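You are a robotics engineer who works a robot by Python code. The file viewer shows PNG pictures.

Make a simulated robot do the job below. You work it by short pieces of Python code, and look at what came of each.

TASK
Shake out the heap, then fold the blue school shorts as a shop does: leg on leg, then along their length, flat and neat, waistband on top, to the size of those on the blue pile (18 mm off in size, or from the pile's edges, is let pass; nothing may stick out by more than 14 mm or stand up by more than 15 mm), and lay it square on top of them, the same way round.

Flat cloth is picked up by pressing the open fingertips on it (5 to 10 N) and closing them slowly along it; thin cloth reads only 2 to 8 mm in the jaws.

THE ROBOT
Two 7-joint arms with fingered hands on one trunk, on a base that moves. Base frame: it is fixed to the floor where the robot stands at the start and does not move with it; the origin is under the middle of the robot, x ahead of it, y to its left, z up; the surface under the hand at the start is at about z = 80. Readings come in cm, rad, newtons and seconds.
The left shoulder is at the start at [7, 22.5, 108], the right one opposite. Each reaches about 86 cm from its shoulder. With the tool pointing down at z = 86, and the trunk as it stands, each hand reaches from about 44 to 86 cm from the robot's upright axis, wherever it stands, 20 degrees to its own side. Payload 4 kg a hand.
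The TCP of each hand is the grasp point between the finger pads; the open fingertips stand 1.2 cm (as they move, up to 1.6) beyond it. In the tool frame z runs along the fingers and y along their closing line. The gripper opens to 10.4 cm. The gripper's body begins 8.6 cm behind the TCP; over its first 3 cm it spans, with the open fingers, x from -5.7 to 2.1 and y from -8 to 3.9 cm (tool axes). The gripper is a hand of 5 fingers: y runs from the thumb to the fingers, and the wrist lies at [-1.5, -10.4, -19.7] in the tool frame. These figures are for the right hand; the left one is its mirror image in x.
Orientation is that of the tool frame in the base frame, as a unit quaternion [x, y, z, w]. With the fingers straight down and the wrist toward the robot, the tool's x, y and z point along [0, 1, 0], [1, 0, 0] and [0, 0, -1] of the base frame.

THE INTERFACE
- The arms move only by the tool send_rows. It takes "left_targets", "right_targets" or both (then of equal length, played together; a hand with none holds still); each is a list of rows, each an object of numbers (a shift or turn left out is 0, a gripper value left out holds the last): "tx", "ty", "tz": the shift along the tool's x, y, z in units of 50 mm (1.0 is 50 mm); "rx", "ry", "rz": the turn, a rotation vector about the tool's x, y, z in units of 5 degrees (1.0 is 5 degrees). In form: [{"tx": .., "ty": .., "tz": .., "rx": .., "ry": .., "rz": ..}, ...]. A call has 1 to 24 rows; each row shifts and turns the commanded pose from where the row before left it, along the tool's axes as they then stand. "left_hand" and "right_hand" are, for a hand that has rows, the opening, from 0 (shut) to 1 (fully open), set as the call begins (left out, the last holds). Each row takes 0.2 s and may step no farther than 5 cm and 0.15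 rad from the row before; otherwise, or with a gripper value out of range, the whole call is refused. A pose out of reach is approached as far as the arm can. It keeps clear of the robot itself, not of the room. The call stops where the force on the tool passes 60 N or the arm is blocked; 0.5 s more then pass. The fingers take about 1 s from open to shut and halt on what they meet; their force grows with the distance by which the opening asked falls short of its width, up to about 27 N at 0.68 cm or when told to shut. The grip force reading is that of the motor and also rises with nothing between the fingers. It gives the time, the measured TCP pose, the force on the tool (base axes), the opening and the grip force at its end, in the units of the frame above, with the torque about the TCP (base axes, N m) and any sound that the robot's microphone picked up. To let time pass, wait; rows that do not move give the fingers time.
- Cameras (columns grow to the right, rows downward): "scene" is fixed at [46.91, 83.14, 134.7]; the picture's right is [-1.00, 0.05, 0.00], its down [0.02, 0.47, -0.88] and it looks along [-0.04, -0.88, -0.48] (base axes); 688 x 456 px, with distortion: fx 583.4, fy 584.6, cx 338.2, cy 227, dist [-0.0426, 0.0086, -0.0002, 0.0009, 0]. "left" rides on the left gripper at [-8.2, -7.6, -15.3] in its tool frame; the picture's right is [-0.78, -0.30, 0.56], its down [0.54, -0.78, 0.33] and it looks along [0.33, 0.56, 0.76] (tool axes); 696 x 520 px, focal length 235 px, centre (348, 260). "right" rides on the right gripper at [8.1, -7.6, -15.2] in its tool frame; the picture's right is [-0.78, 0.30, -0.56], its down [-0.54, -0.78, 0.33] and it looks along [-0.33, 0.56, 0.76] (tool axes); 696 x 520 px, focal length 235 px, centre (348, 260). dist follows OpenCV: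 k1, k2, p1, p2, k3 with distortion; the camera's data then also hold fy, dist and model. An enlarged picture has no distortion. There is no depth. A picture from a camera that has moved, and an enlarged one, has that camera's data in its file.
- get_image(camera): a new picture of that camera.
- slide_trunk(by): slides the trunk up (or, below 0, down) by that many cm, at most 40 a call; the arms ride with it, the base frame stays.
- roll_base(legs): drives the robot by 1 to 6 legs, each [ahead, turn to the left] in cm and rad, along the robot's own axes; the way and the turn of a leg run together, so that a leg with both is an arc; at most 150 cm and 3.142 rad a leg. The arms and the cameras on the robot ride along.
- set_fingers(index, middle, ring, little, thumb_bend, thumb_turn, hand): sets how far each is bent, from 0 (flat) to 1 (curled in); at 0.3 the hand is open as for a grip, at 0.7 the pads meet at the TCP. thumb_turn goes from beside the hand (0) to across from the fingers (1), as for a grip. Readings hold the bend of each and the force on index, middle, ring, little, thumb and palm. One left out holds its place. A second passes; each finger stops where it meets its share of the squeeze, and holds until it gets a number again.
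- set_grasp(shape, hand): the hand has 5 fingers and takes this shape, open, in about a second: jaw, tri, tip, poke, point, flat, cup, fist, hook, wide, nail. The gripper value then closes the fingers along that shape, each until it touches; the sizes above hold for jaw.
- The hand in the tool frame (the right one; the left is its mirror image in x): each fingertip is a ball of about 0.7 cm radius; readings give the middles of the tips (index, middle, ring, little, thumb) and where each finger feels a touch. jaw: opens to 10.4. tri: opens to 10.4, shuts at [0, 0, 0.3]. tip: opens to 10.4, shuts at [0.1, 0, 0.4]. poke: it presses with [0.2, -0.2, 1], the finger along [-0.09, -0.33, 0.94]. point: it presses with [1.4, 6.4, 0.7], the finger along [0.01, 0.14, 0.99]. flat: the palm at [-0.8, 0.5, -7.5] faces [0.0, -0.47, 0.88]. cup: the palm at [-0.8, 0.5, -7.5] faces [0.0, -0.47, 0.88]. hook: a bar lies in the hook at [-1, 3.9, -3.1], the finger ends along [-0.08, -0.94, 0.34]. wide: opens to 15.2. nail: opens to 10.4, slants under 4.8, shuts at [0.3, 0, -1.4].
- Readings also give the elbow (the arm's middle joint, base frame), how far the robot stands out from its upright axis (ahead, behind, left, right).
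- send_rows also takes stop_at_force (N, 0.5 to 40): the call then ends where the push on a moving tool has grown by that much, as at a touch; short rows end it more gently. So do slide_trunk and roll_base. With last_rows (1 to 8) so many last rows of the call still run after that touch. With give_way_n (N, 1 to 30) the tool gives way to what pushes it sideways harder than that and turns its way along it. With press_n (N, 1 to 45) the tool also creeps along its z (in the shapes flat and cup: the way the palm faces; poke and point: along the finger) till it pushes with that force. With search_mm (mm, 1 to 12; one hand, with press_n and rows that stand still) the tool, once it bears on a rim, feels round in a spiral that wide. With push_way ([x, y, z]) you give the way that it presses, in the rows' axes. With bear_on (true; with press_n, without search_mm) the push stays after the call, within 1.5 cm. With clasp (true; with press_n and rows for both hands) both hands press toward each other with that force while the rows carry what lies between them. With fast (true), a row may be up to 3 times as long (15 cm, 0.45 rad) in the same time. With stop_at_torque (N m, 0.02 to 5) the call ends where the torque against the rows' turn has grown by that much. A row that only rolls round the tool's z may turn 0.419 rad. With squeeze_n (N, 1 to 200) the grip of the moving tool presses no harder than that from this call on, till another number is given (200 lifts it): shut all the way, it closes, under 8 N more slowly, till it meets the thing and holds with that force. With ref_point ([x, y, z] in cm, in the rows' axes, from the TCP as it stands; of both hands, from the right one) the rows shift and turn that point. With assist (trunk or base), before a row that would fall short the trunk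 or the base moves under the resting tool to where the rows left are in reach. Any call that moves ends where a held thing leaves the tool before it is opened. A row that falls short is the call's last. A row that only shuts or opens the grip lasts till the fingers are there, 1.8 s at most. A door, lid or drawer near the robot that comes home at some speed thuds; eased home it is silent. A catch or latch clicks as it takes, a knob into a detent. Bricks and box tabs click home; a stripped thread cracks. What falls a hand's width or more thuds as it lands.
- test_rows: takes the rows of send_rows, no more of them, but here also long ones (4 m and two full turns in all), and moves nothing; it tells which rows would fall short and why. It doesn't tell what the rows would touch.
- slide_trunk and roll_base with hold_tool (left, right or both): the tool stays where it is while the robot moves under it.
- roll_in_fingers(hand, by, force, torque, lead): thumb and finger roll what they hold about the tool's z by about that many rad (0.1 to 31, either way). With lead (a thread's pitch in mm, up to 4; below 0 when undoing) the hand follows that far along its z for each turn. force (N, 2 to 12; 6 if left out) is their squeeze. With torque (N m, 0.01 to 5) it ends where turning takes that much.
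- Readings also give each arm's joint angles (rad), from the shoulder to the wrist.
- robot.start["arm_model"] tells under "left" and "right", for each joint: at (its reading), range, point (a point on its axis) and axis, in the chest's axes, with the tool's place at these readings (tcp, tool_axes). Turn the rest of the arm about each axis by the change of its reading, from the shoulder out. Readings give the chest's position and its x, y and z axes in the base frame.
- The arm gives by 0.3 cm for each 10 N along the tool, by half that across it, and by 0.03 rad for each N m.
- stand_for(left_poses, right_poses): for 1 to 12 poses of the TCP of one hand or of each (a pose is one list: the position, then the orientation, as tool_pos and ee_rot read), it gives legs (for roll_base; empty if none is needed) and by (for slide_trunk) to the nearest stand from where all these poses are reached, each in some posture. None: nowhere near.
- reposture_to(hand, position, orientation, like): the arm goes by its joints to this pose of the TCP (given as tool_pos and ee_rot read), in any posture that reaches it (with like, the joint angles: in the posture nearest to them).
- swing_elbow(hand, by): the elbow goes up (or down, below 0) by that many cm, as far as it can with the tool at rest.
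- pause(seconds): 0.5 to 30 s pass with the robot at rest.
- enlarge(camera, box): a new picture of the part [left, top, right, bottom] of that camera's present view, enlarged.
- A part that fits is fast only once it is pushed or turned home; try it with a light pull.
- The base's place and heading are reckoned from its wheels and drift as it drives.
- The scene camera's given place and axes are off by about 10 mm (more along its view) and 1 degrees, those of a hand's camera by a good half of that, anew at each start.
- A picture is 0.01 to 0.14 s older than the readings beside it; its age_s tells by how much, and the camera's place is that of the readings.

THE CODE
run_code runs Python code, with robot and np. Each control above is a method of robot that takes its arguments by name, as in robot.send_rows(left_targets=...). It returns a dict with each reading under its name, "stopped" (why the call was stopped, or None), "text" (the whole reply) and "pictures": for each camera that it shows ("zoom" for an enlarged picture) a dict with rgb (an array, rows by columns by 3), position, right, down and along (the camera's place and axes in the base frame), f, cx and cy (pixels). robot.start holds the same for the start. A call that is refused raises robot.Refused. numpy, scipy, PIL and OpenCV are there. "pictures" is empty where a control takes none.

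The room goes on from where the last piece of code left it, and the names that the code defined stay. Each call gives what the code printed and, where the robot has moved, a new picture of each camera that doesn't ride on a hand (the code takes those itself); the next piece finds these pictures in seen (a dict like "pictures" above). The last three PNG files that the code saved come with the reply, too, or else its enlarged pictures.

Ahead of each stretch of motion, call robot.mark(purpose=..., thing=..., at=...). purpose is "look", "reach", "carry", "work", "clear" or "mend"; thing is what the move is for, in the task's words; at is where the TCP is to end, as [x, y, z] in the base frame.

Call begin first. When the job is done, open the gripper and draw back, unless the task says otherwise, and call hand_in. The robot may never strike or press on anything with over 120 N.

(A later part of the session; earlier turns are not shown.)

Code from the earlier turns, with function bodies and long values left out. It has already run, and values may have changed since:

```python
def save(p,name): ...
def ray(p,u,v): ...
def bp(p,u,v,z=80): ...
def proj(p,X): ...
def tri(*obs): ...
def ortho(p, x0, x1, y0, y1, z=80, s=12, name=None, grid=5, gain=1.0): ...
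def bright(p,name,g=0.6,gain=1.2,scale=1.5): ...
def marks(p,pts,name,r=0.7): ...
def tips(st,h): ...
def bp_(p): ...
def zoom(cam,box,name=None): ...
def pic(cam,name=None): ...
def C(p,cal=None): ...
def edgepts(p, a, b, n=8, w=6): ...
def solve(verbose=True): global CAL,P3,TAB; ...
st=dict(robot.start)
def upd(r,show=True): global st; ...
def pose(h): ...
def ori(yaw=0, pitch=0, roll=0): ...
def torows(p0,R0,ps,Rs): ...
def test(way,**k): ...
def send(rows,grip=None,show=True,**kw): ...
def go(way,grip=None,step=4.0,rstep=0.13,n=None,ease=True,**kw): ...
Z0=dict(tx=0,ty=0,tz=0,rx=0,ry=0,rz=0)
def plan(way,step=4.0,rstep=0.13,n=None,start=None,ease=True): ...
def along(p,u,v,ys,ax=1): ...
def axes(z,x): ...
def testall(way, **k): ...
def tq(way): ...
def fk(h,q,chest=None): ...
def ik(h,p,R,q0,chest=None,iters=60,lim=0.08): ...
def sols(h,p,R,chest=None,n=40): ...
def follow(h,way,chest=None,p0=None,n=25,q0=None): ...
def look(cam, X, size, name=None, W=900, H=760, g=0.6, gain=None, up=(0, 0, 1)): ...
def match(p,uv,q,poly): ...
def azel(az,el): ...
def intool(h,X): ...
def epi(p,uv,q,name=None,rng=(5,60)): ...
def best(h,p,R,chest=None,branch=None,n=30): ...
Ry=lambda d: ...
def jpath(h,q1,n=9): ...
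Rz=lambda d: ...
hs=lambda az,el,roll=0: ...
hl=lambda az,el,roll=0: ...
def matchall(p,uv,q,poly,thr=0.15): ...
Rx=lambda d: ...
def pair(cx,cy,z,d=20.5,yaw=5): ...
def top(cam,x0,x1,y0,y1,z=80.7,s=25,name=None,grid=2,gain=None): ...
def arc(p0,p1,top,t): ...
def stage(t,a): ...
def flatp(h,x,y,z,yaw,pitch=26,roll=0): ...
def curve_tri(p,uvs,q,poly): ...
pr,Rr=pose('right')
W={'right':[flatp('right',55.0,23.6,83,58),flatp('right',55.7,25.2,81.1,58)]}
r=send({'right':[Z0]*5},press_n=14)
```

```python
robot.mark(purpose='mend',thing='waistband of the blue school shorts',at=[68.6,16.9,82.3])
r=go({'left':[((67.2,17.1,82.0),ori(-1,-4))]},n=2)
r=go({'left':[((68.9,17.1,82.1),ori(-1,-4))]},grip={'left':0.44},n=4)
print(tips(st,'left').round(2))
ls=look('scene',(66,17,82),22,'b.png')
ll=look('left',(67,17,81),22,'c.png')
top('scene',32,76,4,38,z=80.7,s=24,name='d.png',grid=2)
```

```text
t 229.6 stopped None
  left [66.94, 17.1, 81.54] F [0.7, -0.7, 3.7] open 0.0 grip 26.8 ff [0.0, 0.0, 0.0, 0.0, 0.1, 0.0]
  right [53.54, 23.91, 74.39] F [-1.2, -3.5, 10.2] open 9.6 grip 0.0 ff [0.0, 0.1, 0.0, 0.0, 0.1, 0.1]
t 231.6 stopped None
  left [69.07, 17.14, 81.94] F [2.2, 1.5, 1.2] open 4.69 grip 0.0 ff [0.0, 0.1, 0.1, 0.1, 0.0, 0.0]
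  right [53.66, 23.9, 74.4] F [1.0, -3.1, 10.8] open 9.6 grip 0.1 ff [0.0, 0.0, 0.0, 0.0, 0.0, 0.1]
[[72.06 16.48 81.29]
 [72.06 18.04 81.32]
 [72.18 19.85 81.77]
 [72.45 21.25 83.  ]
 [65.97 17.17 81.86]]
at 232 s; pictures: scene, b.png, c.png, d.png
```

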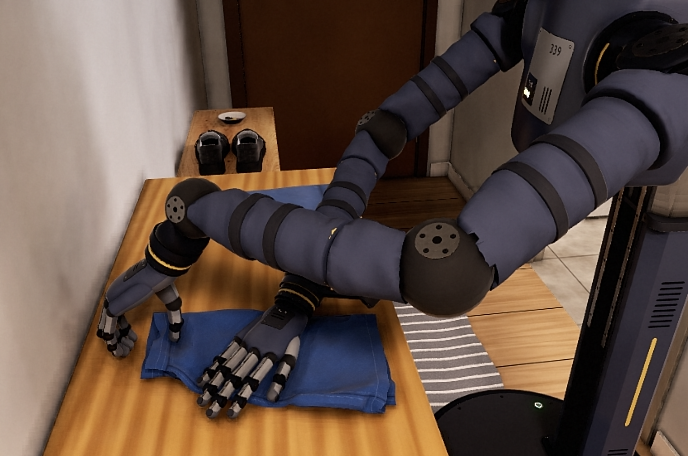

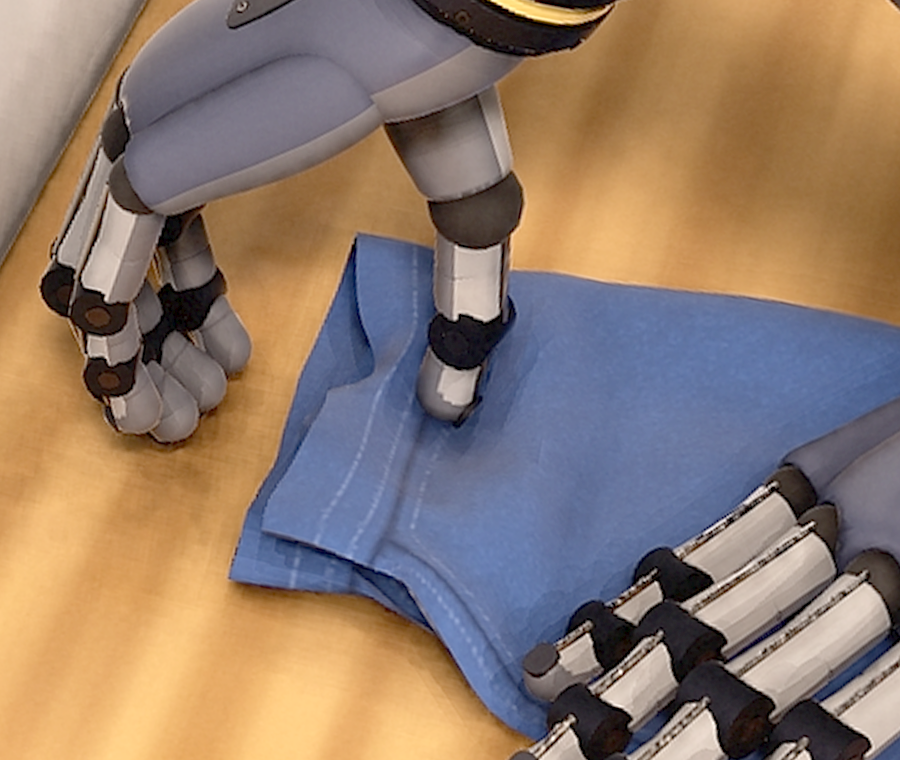

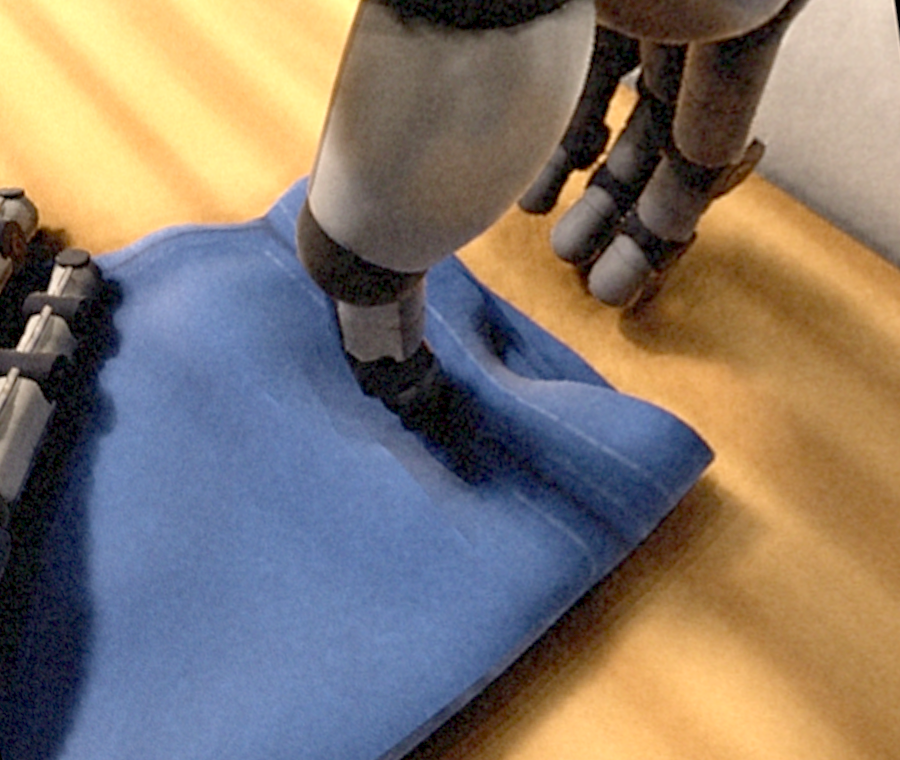

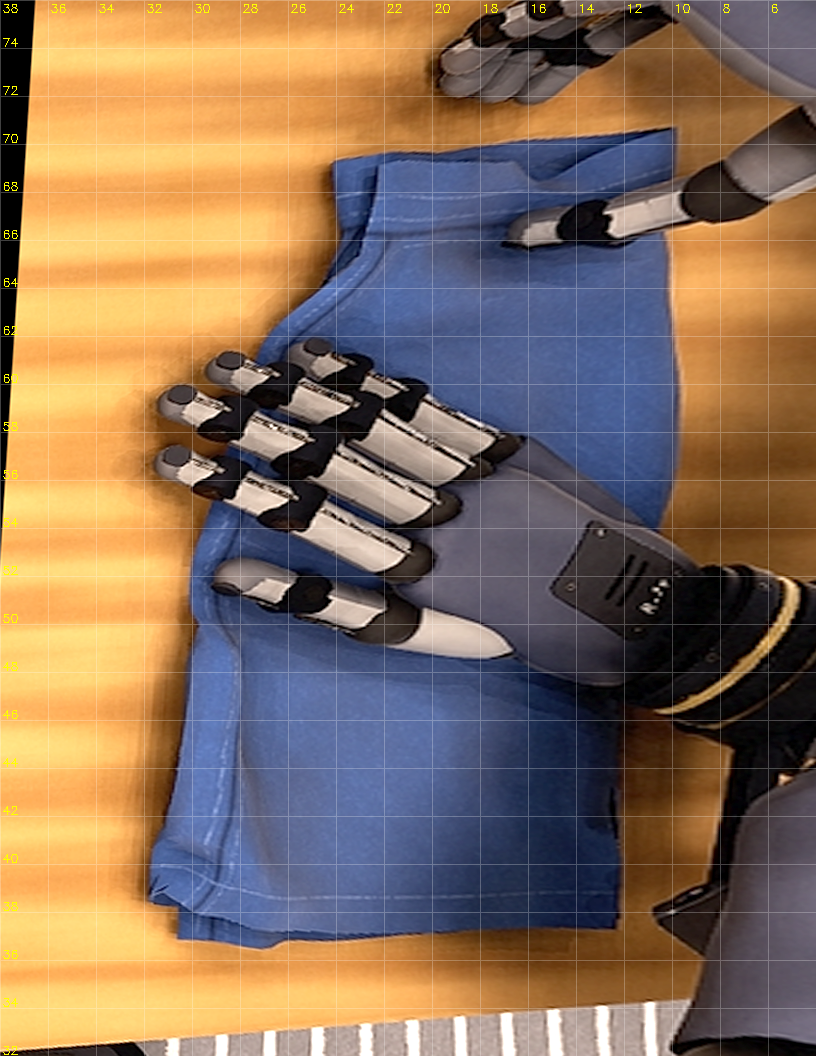

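```python
def thumbpose(T,g,yaw,pitch,h='left'):
    R=ori(yaw,pitch); return np.array(T)-R.apply([0.06 if h=='left' else -0.06,-0.8-5.2*g,0.3]),R
T=np.array([65.55,17.1,81.25])
robot.mark(purpose='mend',thing='waistband of the blue school shorts',at=[float(v) for v in thumbpose(T,0.04,-1,-13)[0]])
r=go({'left':[thumbpose(T+[0,0,0.1],0.44,-1,-4.5)]},n=2)
r=send({'left':[Z0]*5},press_n=9)
print(tips(st,'left').round(2),st['left_fingertips'])
print([l for l in r['text'].split('\n') if 'touch' in l or 'feel' in l])
```

```text
t 232.6 stopped None
  left [68.64, 17.03, 81.43] F [2.9, 1.0, 2.1] open 4.65 grip 0.1 ff [0.4, 0.0, 0.0, 0.0, 0.0, 0.0]
  right [53.63, 23.92, 74.38] F [-0.1, -2.4, 11.0] open 9.6 grip 0.1 ff [0.0, 0.1, 0.1, 0.1, 0.0, 0.1]
t 234.1 stopped None
  left [68.75, 17.04, 81.39] F [1.9, 1.8, 9.6] open 4.52 grip 0.1 ff [5.2, 2.2, 0.0, 0.0, 0.1, 0.0]
  right [53.56, 23.9, 74.37] F [0.8, -2.0, 11.0] open 9.6 grip 0.1 ff [0.0, 0.0, 0.0, 0.1, 0.0, 0.1]
[[71.55 16.36 80.85]
 [71.78 18.   80.73]
 [71.84 19.77 81.2 ]
 [72.09 21.19 82.41]
 [65.65 17.04 81.31]] [[-0.63, 2.84, 0.36], [1.01, 3.05, 0.45], [2.78, 3.05, -0.03], [4.19, 3.2, -1.27], [-0.05, -3.09, 0.29]]
['left_touch: [[-0.97, 3.1, 1.22], [0.89, 2.97, 1.2], -, -, -]']
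at 234 s; pictures: scene
```

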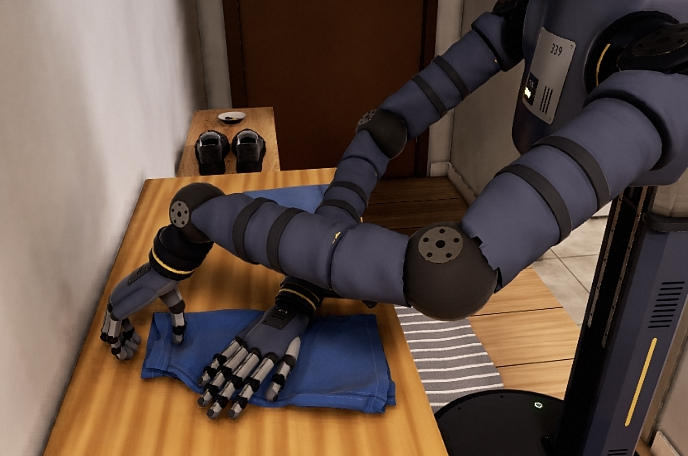

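```python
def stage(g,pitch,dz=0.0,F=9,n=3,still=2):
    p,R=pose('left'); P,RR=thumbpose(T,max(g,0.04),-1,pitch); P[2]=p[2]+dz
    rows=plan({'left':[(P,RR)]},n=n,ease=False); rows['left']+=[Z0]*still
    r=send(rows,grip={'left':g},press_n=F)
    print(tips(st,'left').round(2))
    return r
r=stage(0.24,-6)
ls=look('scene',(67,17,82),16,'b.png')
ll=look('left',(68,17,81),16,'c.png')
```

```text
t 235.6 stopped None
  left [67.58, 16.95, 81.23] F [4.1, 1.7, 6.5] open 1.82 grip 3.5 ff [1.9, 0.1, 0.0, 0.1, 0.0, 0.0]
  right [53.59, 23.91, 74.38] F [-0.3, -1.8, 11.2] open 9.6 grip 0.0 ff [0.0, 0.0, 0.0, 0.1, 0.1, 0.1]
[[68.82 16.31 80.77]
 [69.16 18.08 80.76]
 [68.8  19.78 81.1 ]
 [69.13 21.25 82.34]
 [66.99 16.86 81.39]]
at 236 s; pictures: scene, b.png, c.png
```

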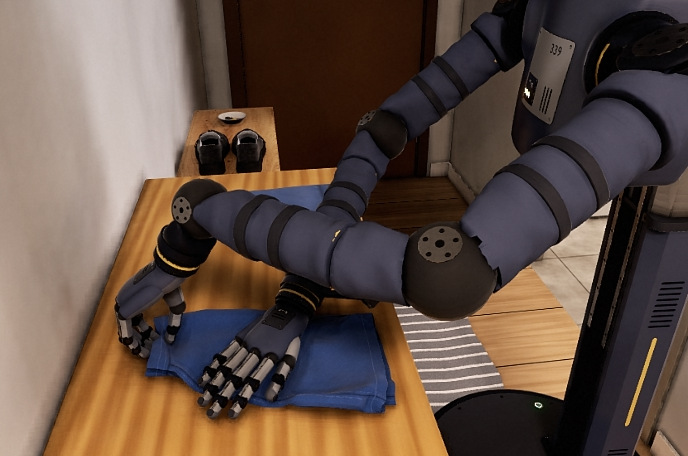

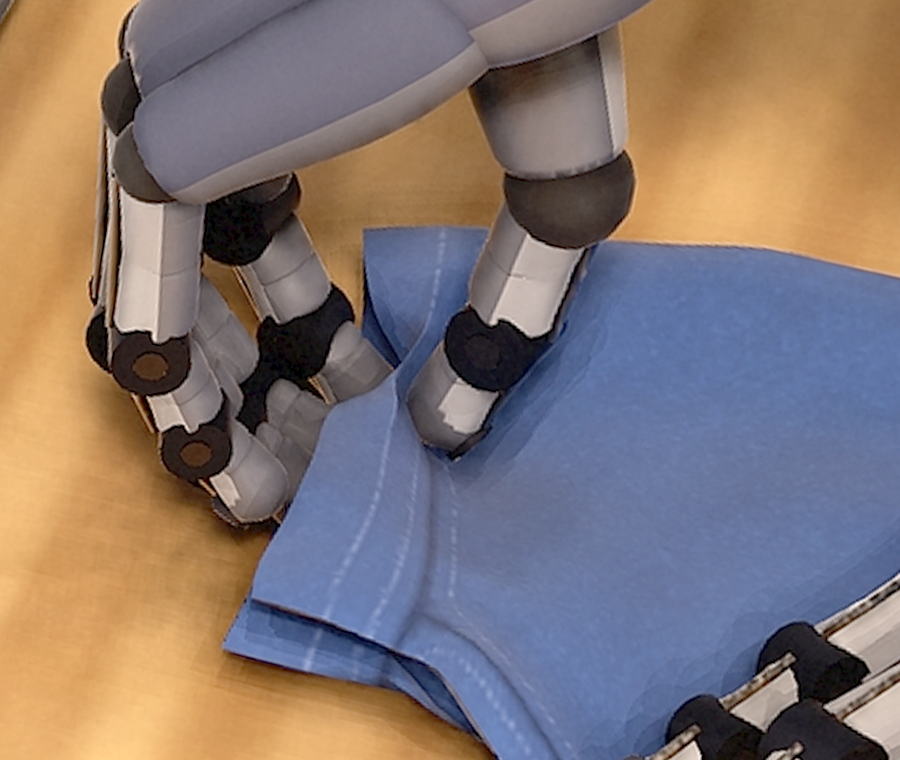

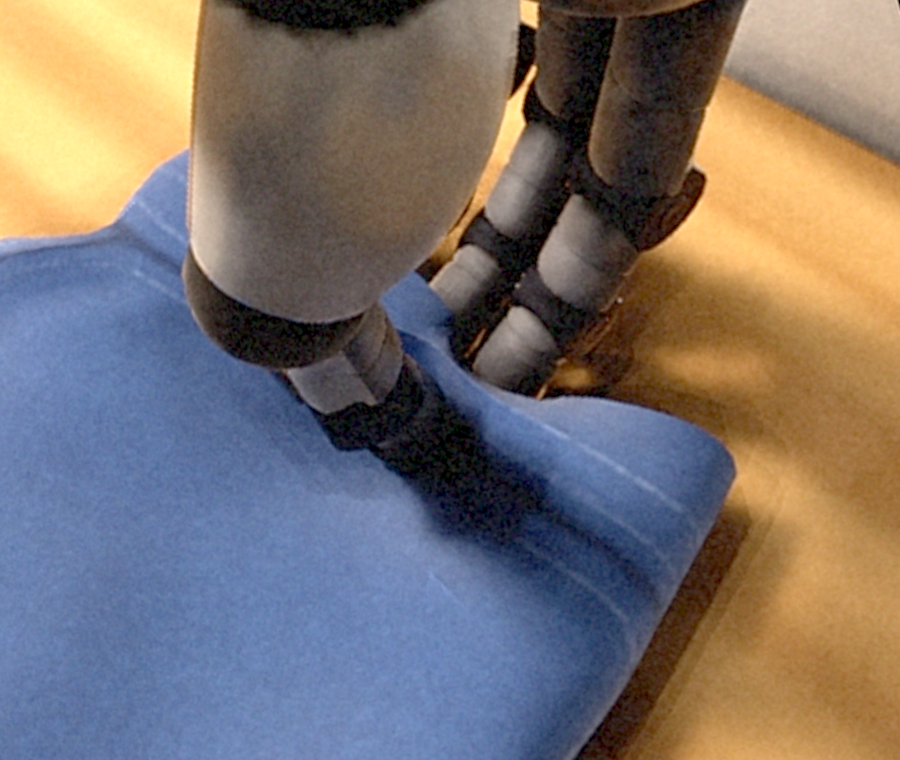

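```python
p,R=pose('left')
rows=plan({'left':[(p+[-0.8,0,0],ori(-1,-10))]},n=3,ease=False); rows['left']+=[Z0]*1
r=send(rows,press_n=9)
print(tips(st,'left').round(2))
ll=look('left',(68,17,81),16,'c.png')
ls=look('scene',(67,17,82),16,'b.png')
```

```text
t 237.0 stopped None
  left [66.95, 16.91, 81.46] F [5.4, 0.1, 8.8] open 1.52 grip 0.3 ff [6.2, 0.1, 0.0, 0.0, 0.0, 0.1]
  right [53.58, 23.91, 74.37] F [-0.2, -2.3, 11.7] open 9.6 grip 0.0 ff [0.0, 0.0, 0.0, 0.0, 0.0, 0.0]
[[68.45 16.31 80.76]
 [68.21 17.97 80.99]
 [67.88 19.71 81.19]
 [68.29 21.21 82.47]
 [65.65 16.96 81.49]]
at 237 s; pictures: scene, c.png, b.png
```

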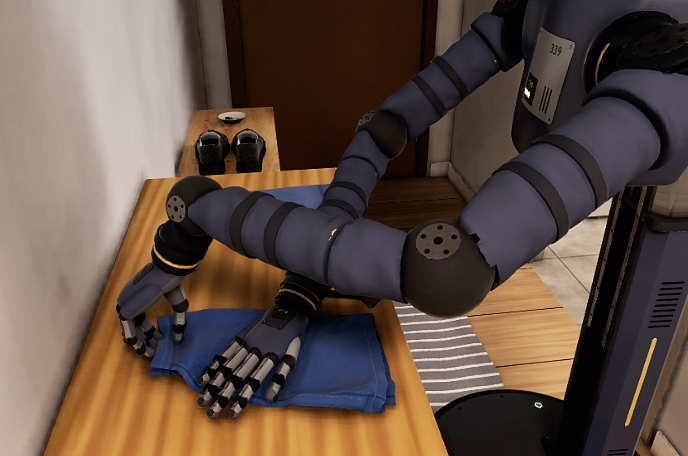

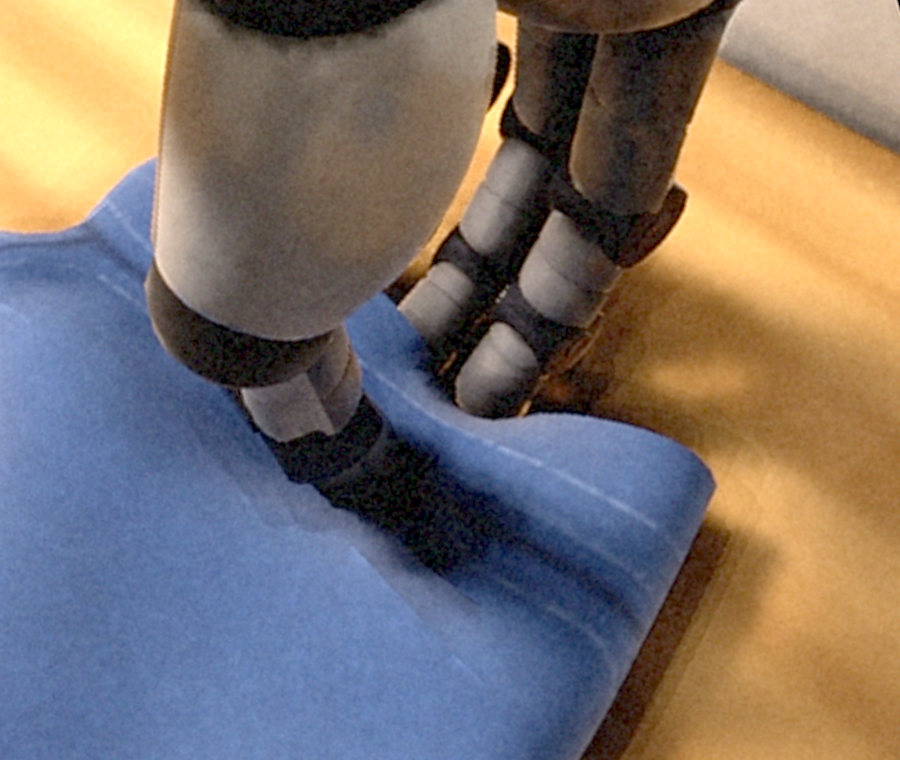

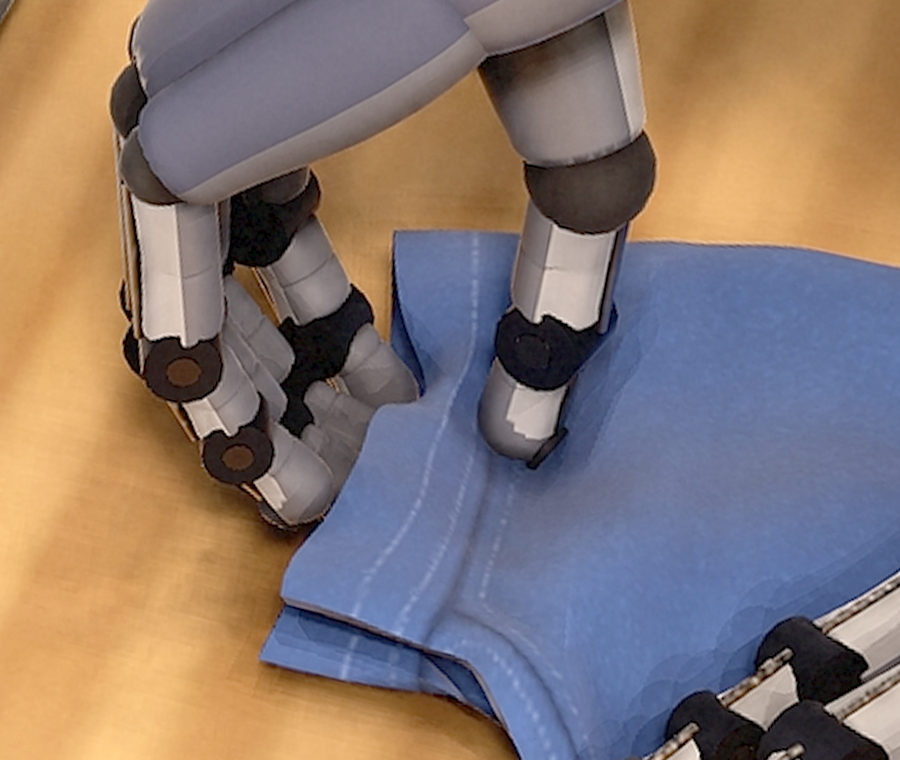

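```python
print('lower corner',bp(ls,262,660,80.3))
r=go({'left':[((65.6,16.95,81.45),ori(-1,-3.5))]},grip={'left':0.40},n=3,ease=False)
r=send({'left':[Z0]*5},press_n=11)
print(tips(st,'left').round(2))
ll=look('left',(66,17,81),16,'c.png')
ls=look('scene',(66,17,82),16,'b.png')
```

```text
lower corner [68.37 23.36 80.3 ]
t 238.0 stopped None
  left [65.4, 16.96, 81.33] F [0.6, 1.0, 7.4] open 4.39 grip 0.0 ff [4.3, 1.2, 0.0, 0.1, 0.0, 0.1]
  right [53.56, 23.91, 74.37] F [0.2, -2.1, 11.3] open 9.6 grip 0.0 ff [0.0, 0.0, 0.0, 0.1, 0.1, 0.1]
t 239.4 stopped None
  left [65.41, 16.94, 81.37] F [0.5, 1.3, 11.6] open 3.99 grip 0.2 ff [8.4, 0.5, 0.0, 0.1, 0.1, 0.0]
  right [53.54, 23.91, 74.39] F [1.4, -1.8, 10.6] open 9.6 grip 0.0 ff [0.0, 0.0, 0.0, 0.1, 0.1, 0.0]
[[68.17 16.29 80.77]
 [68.18 17.99 80.79]
 [68.43 19.63 81.1 ]
 [68.51 21.16 82.39]
 [62.48 17.   81.18]]
at 239 s; pictures: scene, c.png, b.png
```

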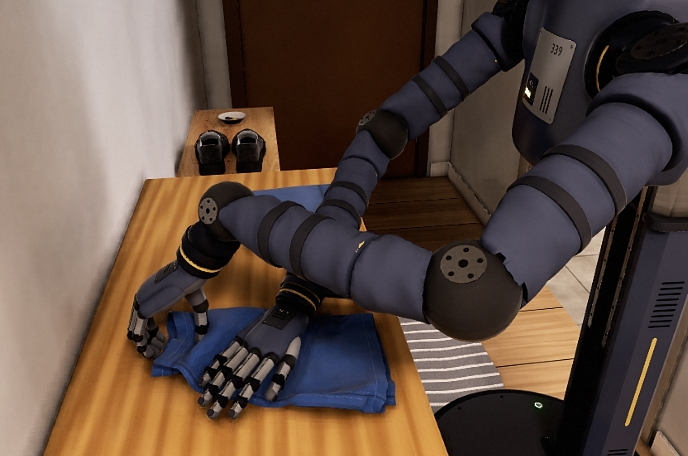

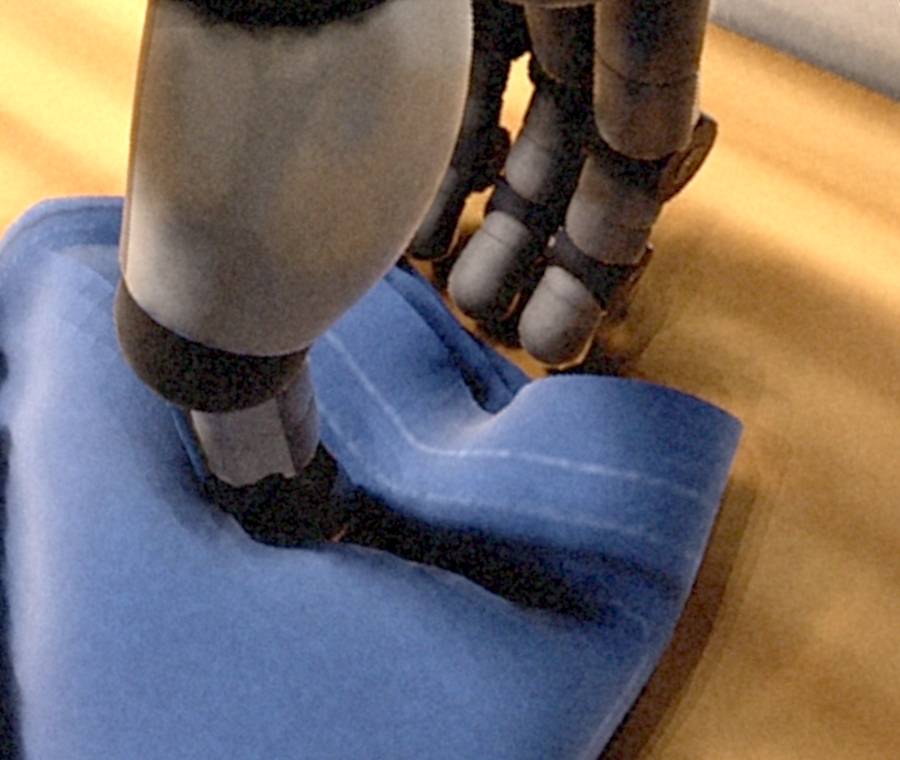

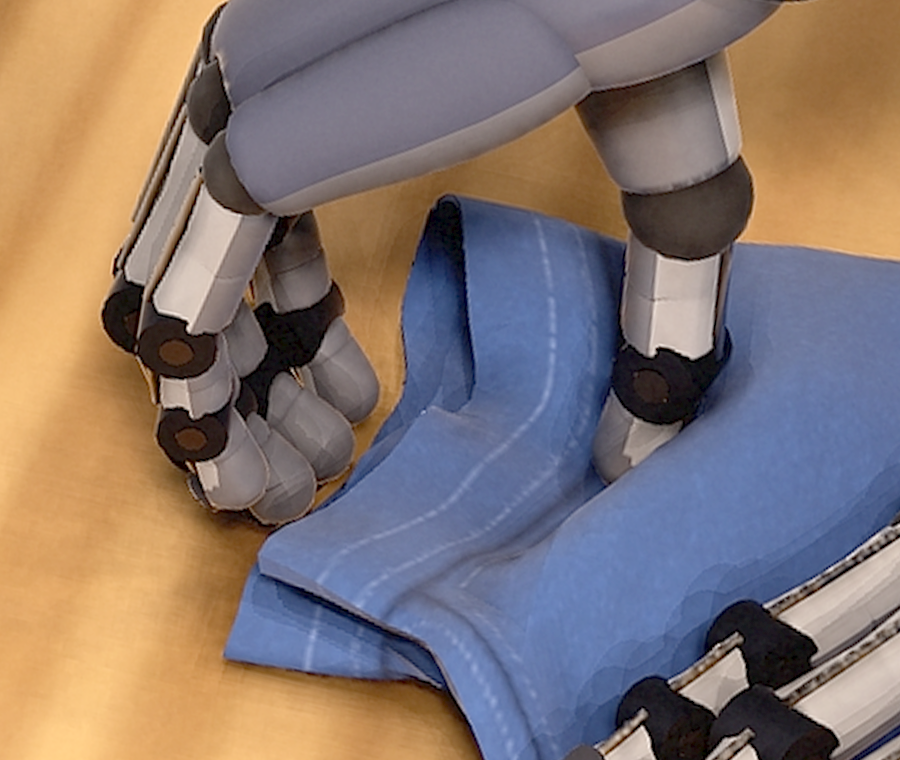

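```python
p,R=pose('left')
rows=plan({'left':[(p+[0.2,0,0],ori(-1,-8))]},n=3,ease=False); rows['left']+=[Z0]*4
r=send(rows,grip={'left':0.0},press_n=11)
print(tips(st,'left').round(2),st['left_fingertips'])
ll=look('left',(66,17,81),16,'c.png')
ls=look('scene',(66,17,82),16,'b.png')
```

```text
t 241.3 stopped None
  left [65.74, 16.99, 81.45] F [4.3, 0.7, 9.7] open 0.26 grip 0.1 ff [2.2, 0.1, 0.0, 0.1, 0.0, 0.1]
  right [53.49, 23.93, 74.37] F [-2.2, -2.6, 9.8] open 9.6 grip 0.0 ff [0.0, 0.0, 0.0, 0.1, 0.1, 0.1]
[[66.82 16.38 80.75]
 [66.15 18.1  80.92]
 [65.81 19.76 81.49]
 [66.42 21.15 82.62]
 [64.27 17.02 81.31]] [[-0.6, 1.17, 0.53], [1.11, 0.47, 0.47], [2.77, 0.03, -0.03], [4.17, 0.46, -1.22], [0.01, -1.43, 0.35]]
at 242 s; pictures: scene, c.png, b.png
```

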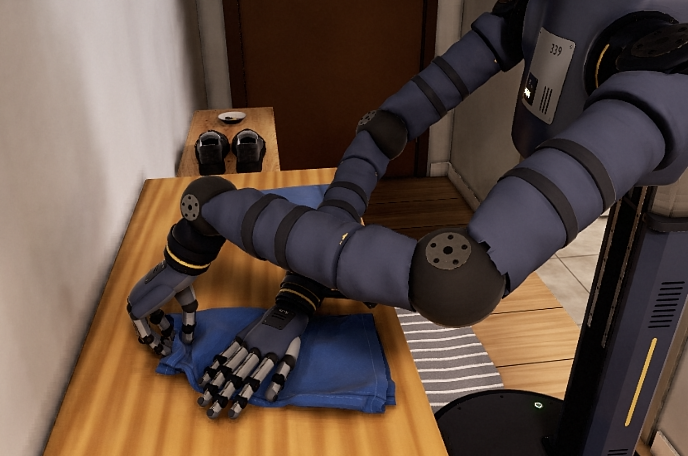

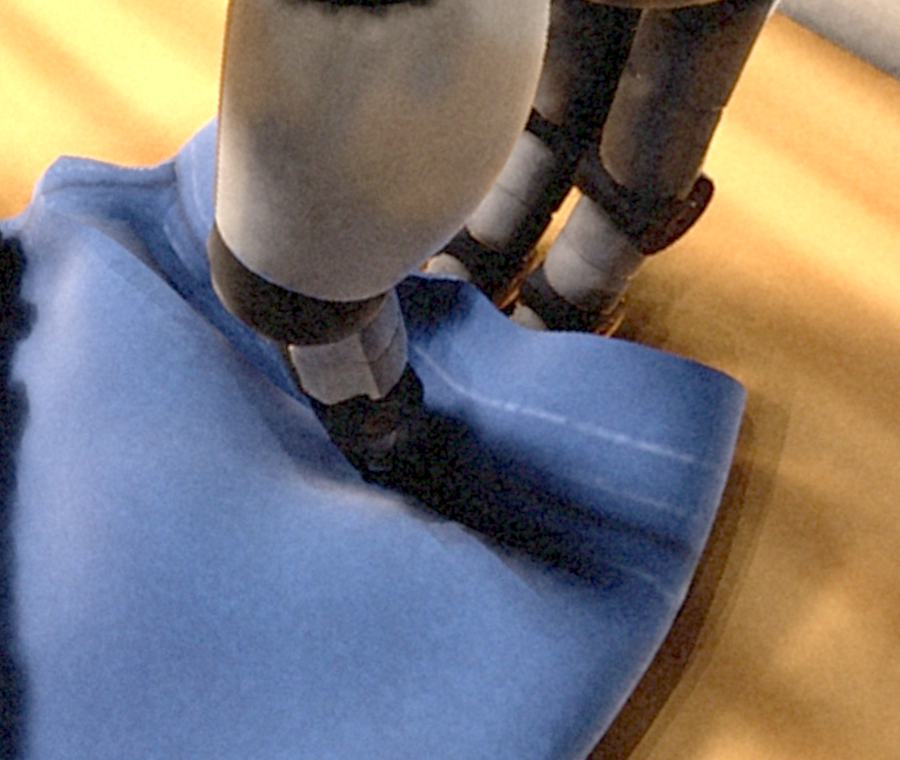

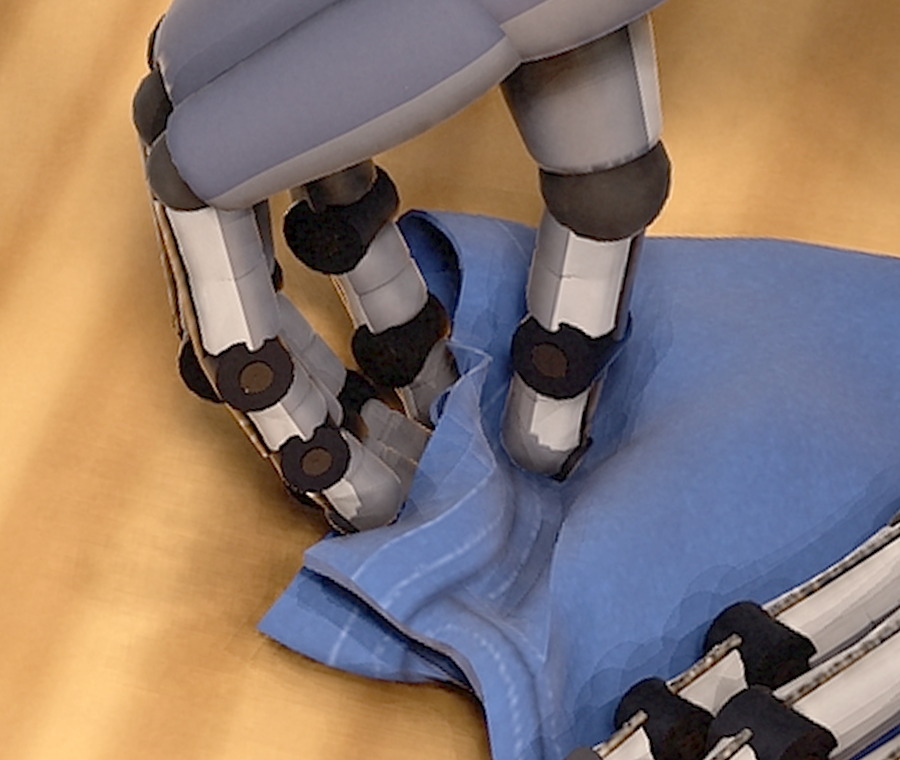

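```python
r=send({'left':[Z0]*5},grip={'left':0.0},press_n=6)
print(tips(st,'left').round(2),st['left_fingertips'],st['left_bend'])
ll=look('left',(66,17,81),16,'c.png')
ls=look('scene',(66,17,82),16,'b.png')
```

```text
t 243.9 stopped None
  left [65.69, 16.91, 81.51] F [1.4, 0.8, 6.8] open 0.0 grip 27.4 ff [0.1, 0.0, 0.1, 0.0, 0.0, 0.1]
  right [53.56, 23.91, 74.37] F [-0.1, -2.3, 10.9] open 9.6 grip 0.1 ff [0.1, 0.0, 0.0, 0.0, 0.1, 0.1]
[[66.22 16.34 80.87]
 [66.12 17.68 81.02]
 [65.76 19.68 81.55]
 [66.11 21.18 82.65]
 [64.55 16.8  81.41]] [[-0.57, 0.62, 0.55], [0.77, 0.49, 0.43], [2.77, 0.03, -0.03], [4.28, 0.2, -1.16], [-0.12, -1.11, 0.27]] [0.68, 0.7, 0.72, 0.72, 0.67, 1.0]
at 244 s; pictures: scene, c.png, b.png
```

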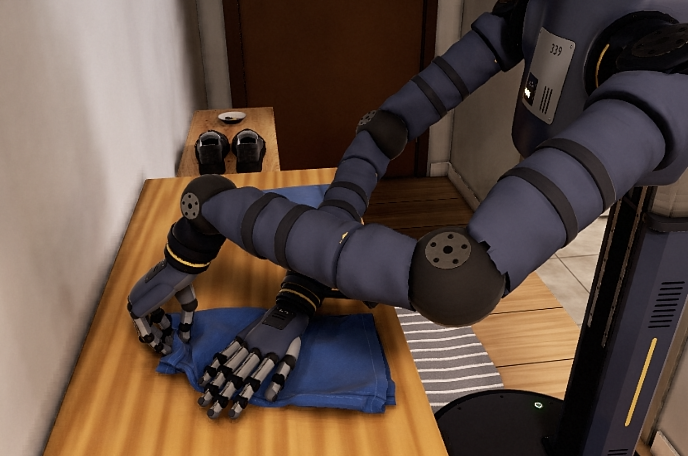

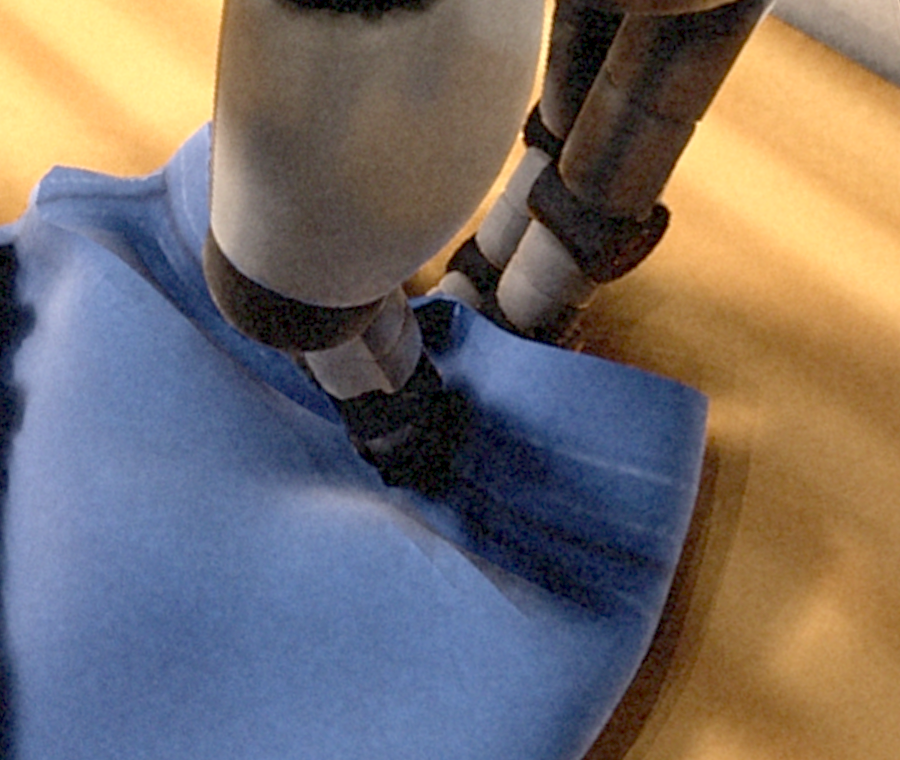

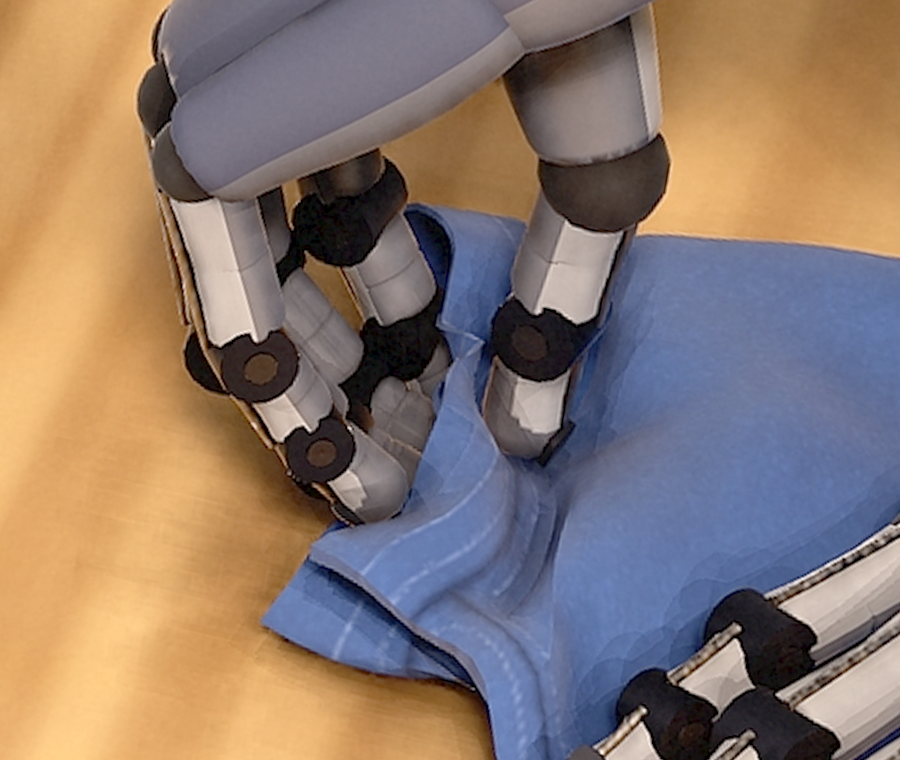

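```python
robot.mark(purpose='work',thing='blue school shorts',at=[48,17,83.5])
r=go({'left':[((66.4,16.9,83.5),ori(-1,-8))]},n=3)
pr,Rr=pose('right')
W={'left':[((66.6,16.9,84),ori(-1,-8)),((67.2,16.9,85),ori(-1,-7)),((67.6,16.9,86.5),ori(-1,-6)),((67.8,16.9,88),ori(-1,-5))],
   'right':[(pr+[0,0,3.2],Rr),flatp('right',51,16,86,58),flatp('right',47,2,90,56),flatp('right',50,-7,95,55)]}
r=test(W)
if 'every row' in r['text']:
    r=go(W)
    print(st['left_fingertips'])
    ls=look('scene',(58,19,84),42,'b.png')
    lr=look('right',(58,17,84),40,'c.png')
    top('scene',32,76,4,38,z=80.7,s=24,name='d.png',grid=2)
```

```text
t 245.0 stopped None
  left [66.29, 16.97, 83.17] F [2.1, 0.6, 0.3] open 0.0 grip 27.1 ff [0.1, 0.1, 0.0, 0.1, 0.1, 0.0]
  right [53.56, 23.93, 74.37] F [-2.4, -3.4, 10.6] open 9.6 grip 0.1 ff [0.0, 0.1, 0.0, 0.0, 0.0, 0.0]
12 every row is in reach
left fingertips at the last pose, as now bent (base frame): [[68.5, 16.2, 87.4], [68.0, 18.2, 87.5], [67.9, 19.7, 87.9], [68.2, 21.2, 89.1], [67.0, 16.8, 87.8]]
right fingertips at the last pose, as now bent (base frame): [[51.0, -1.3, 95.0], [53.5, -1.7, 95.0], [54.8, -3.8, 95.0], [55.2, -7.1, 95.2], [46.5, -3.5, 95.3]]
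t 248.5 stopped None
  left [67.82, 16.95, 87.92] F [1.1, 0.9, -0.1] open 0.0 grip 27.0 ff [0.1, 0.0, 0.0, 0.0, 0.0, 0.0]
  right [47.73, -8.2, 88.54] F [0.1, -1.3, 1.6] open 9.6 grip 0.1 ff [0.0, 0.1, 0.0, 0.1, 0.0, 0.1]
[[-0.66, 0.73, 0.54], [0.67, 0.26, 0.47], [2.84, 0.04, 0.04], [4.28, 0.2, -1.16], [-0.37, -0.86, 0.31]]
at 249 s; pictures: scene, b.png, c.png, d.png
```

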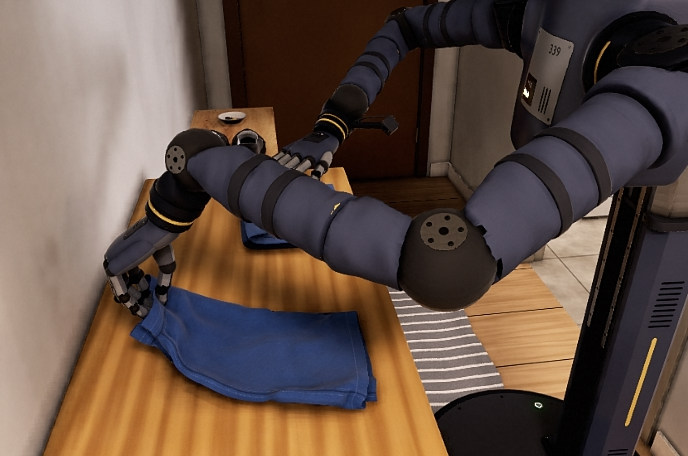

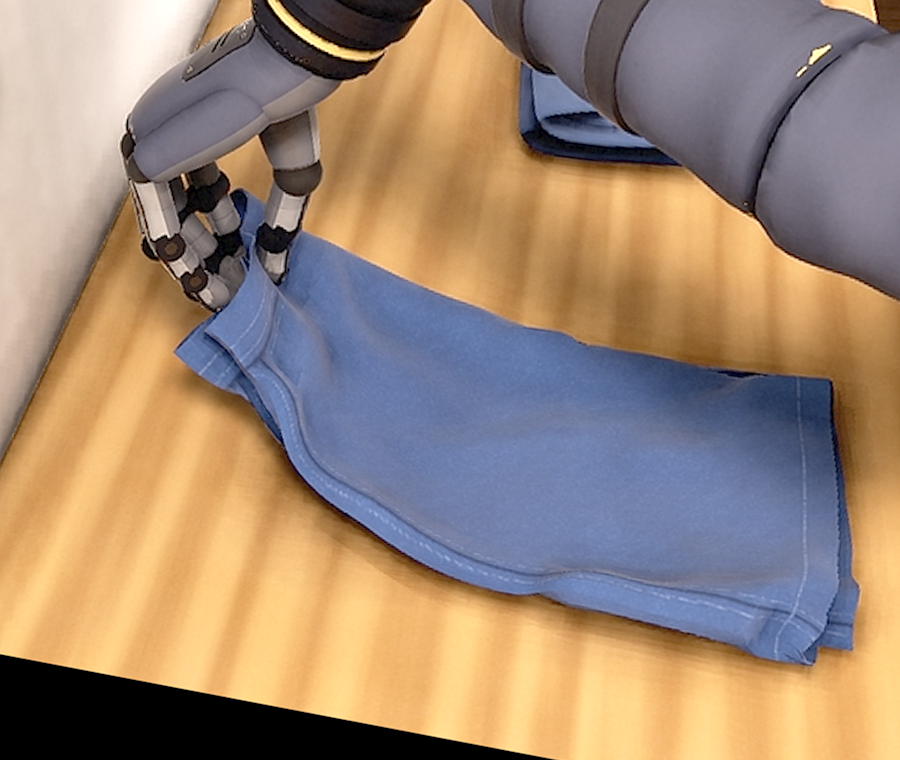

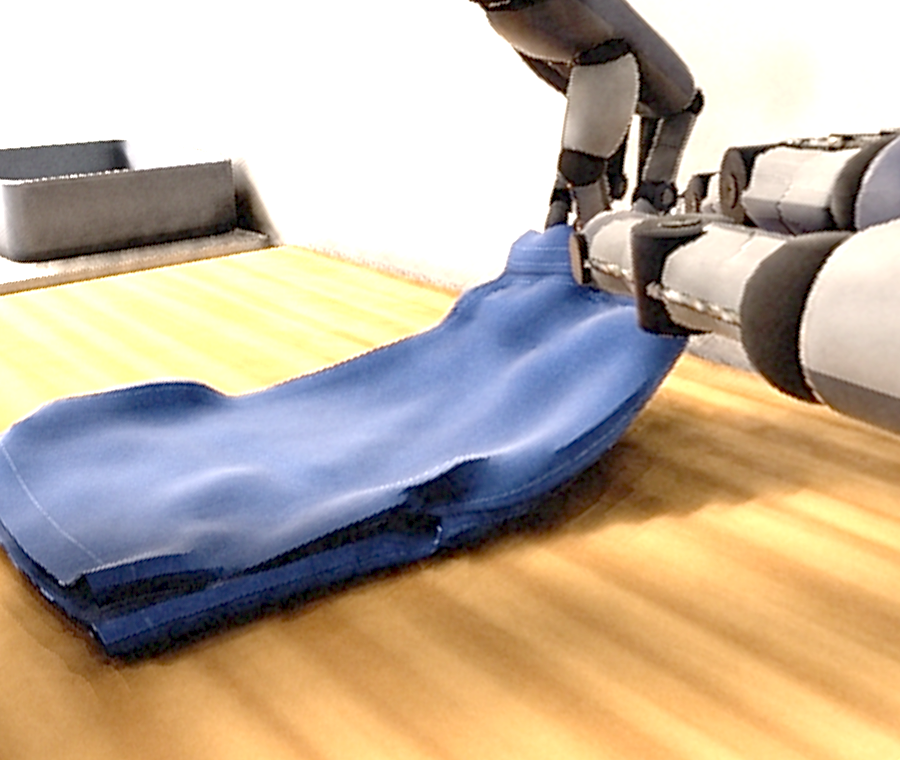

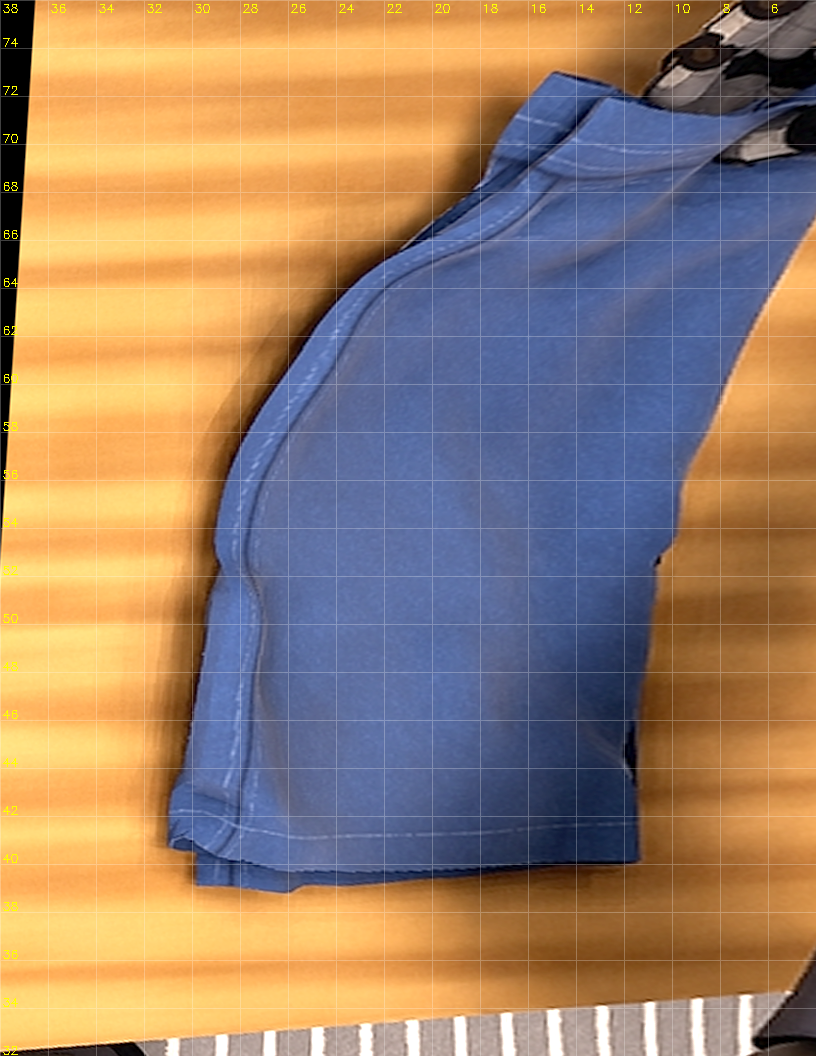

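```python
W={'left':[((68.0,17.6,92.5),ori(0,-2)),((67.5,18.2,96.5),ori(1,3)),((65,18.2,97.6),ori(2,9))]}
r=test(W,step=2)
if 'every row' in r['text']:
    r=go(W,step=2)
    print(st['left_fingertips'])
    ls=look('scene',(58,19,87),42,'b.png')
    lr=look('right',(58,17,86),44,'c.png')
    top('scene',32,76,4,38,z=80.7,s=24,name='d.png',grid=2)
```

```text
7 every row is in reach
left fingertips at the last pose, as now bent (base frame): [[65.8, 17.5, 97.3], [65.4, 18.9, 97.2], [64.9, 21.0, 97.6], [64.9, 22.5, 98.8], [64.2, 17.7, 97.2]]
t 250.3 stopped None
  left [64.99, 18.21, 97.62] F [2.8, 0.3, 0.7] open 0.0 grip 26.9 ff [0.0, 0.1, 0.0, 0.1, 0.1, 0.1]
  right [47.71, -8.17, 88.53] F [0.2, -1.7, 1.2] open 9.6 grip 0.1 ff [0.0, 0.0, 0.0, 0.1, 0.0, 0.0]
[[-0.66, 0.73, 0.54], [0.67, 0.26, 0.47], [2.84, 0.04, 0.04], [4.28, 0.2, -1.16], [-0.32, -0.81, 0.33]]
at 251 s; pictures: scene, b.png, c.png, d.png
```

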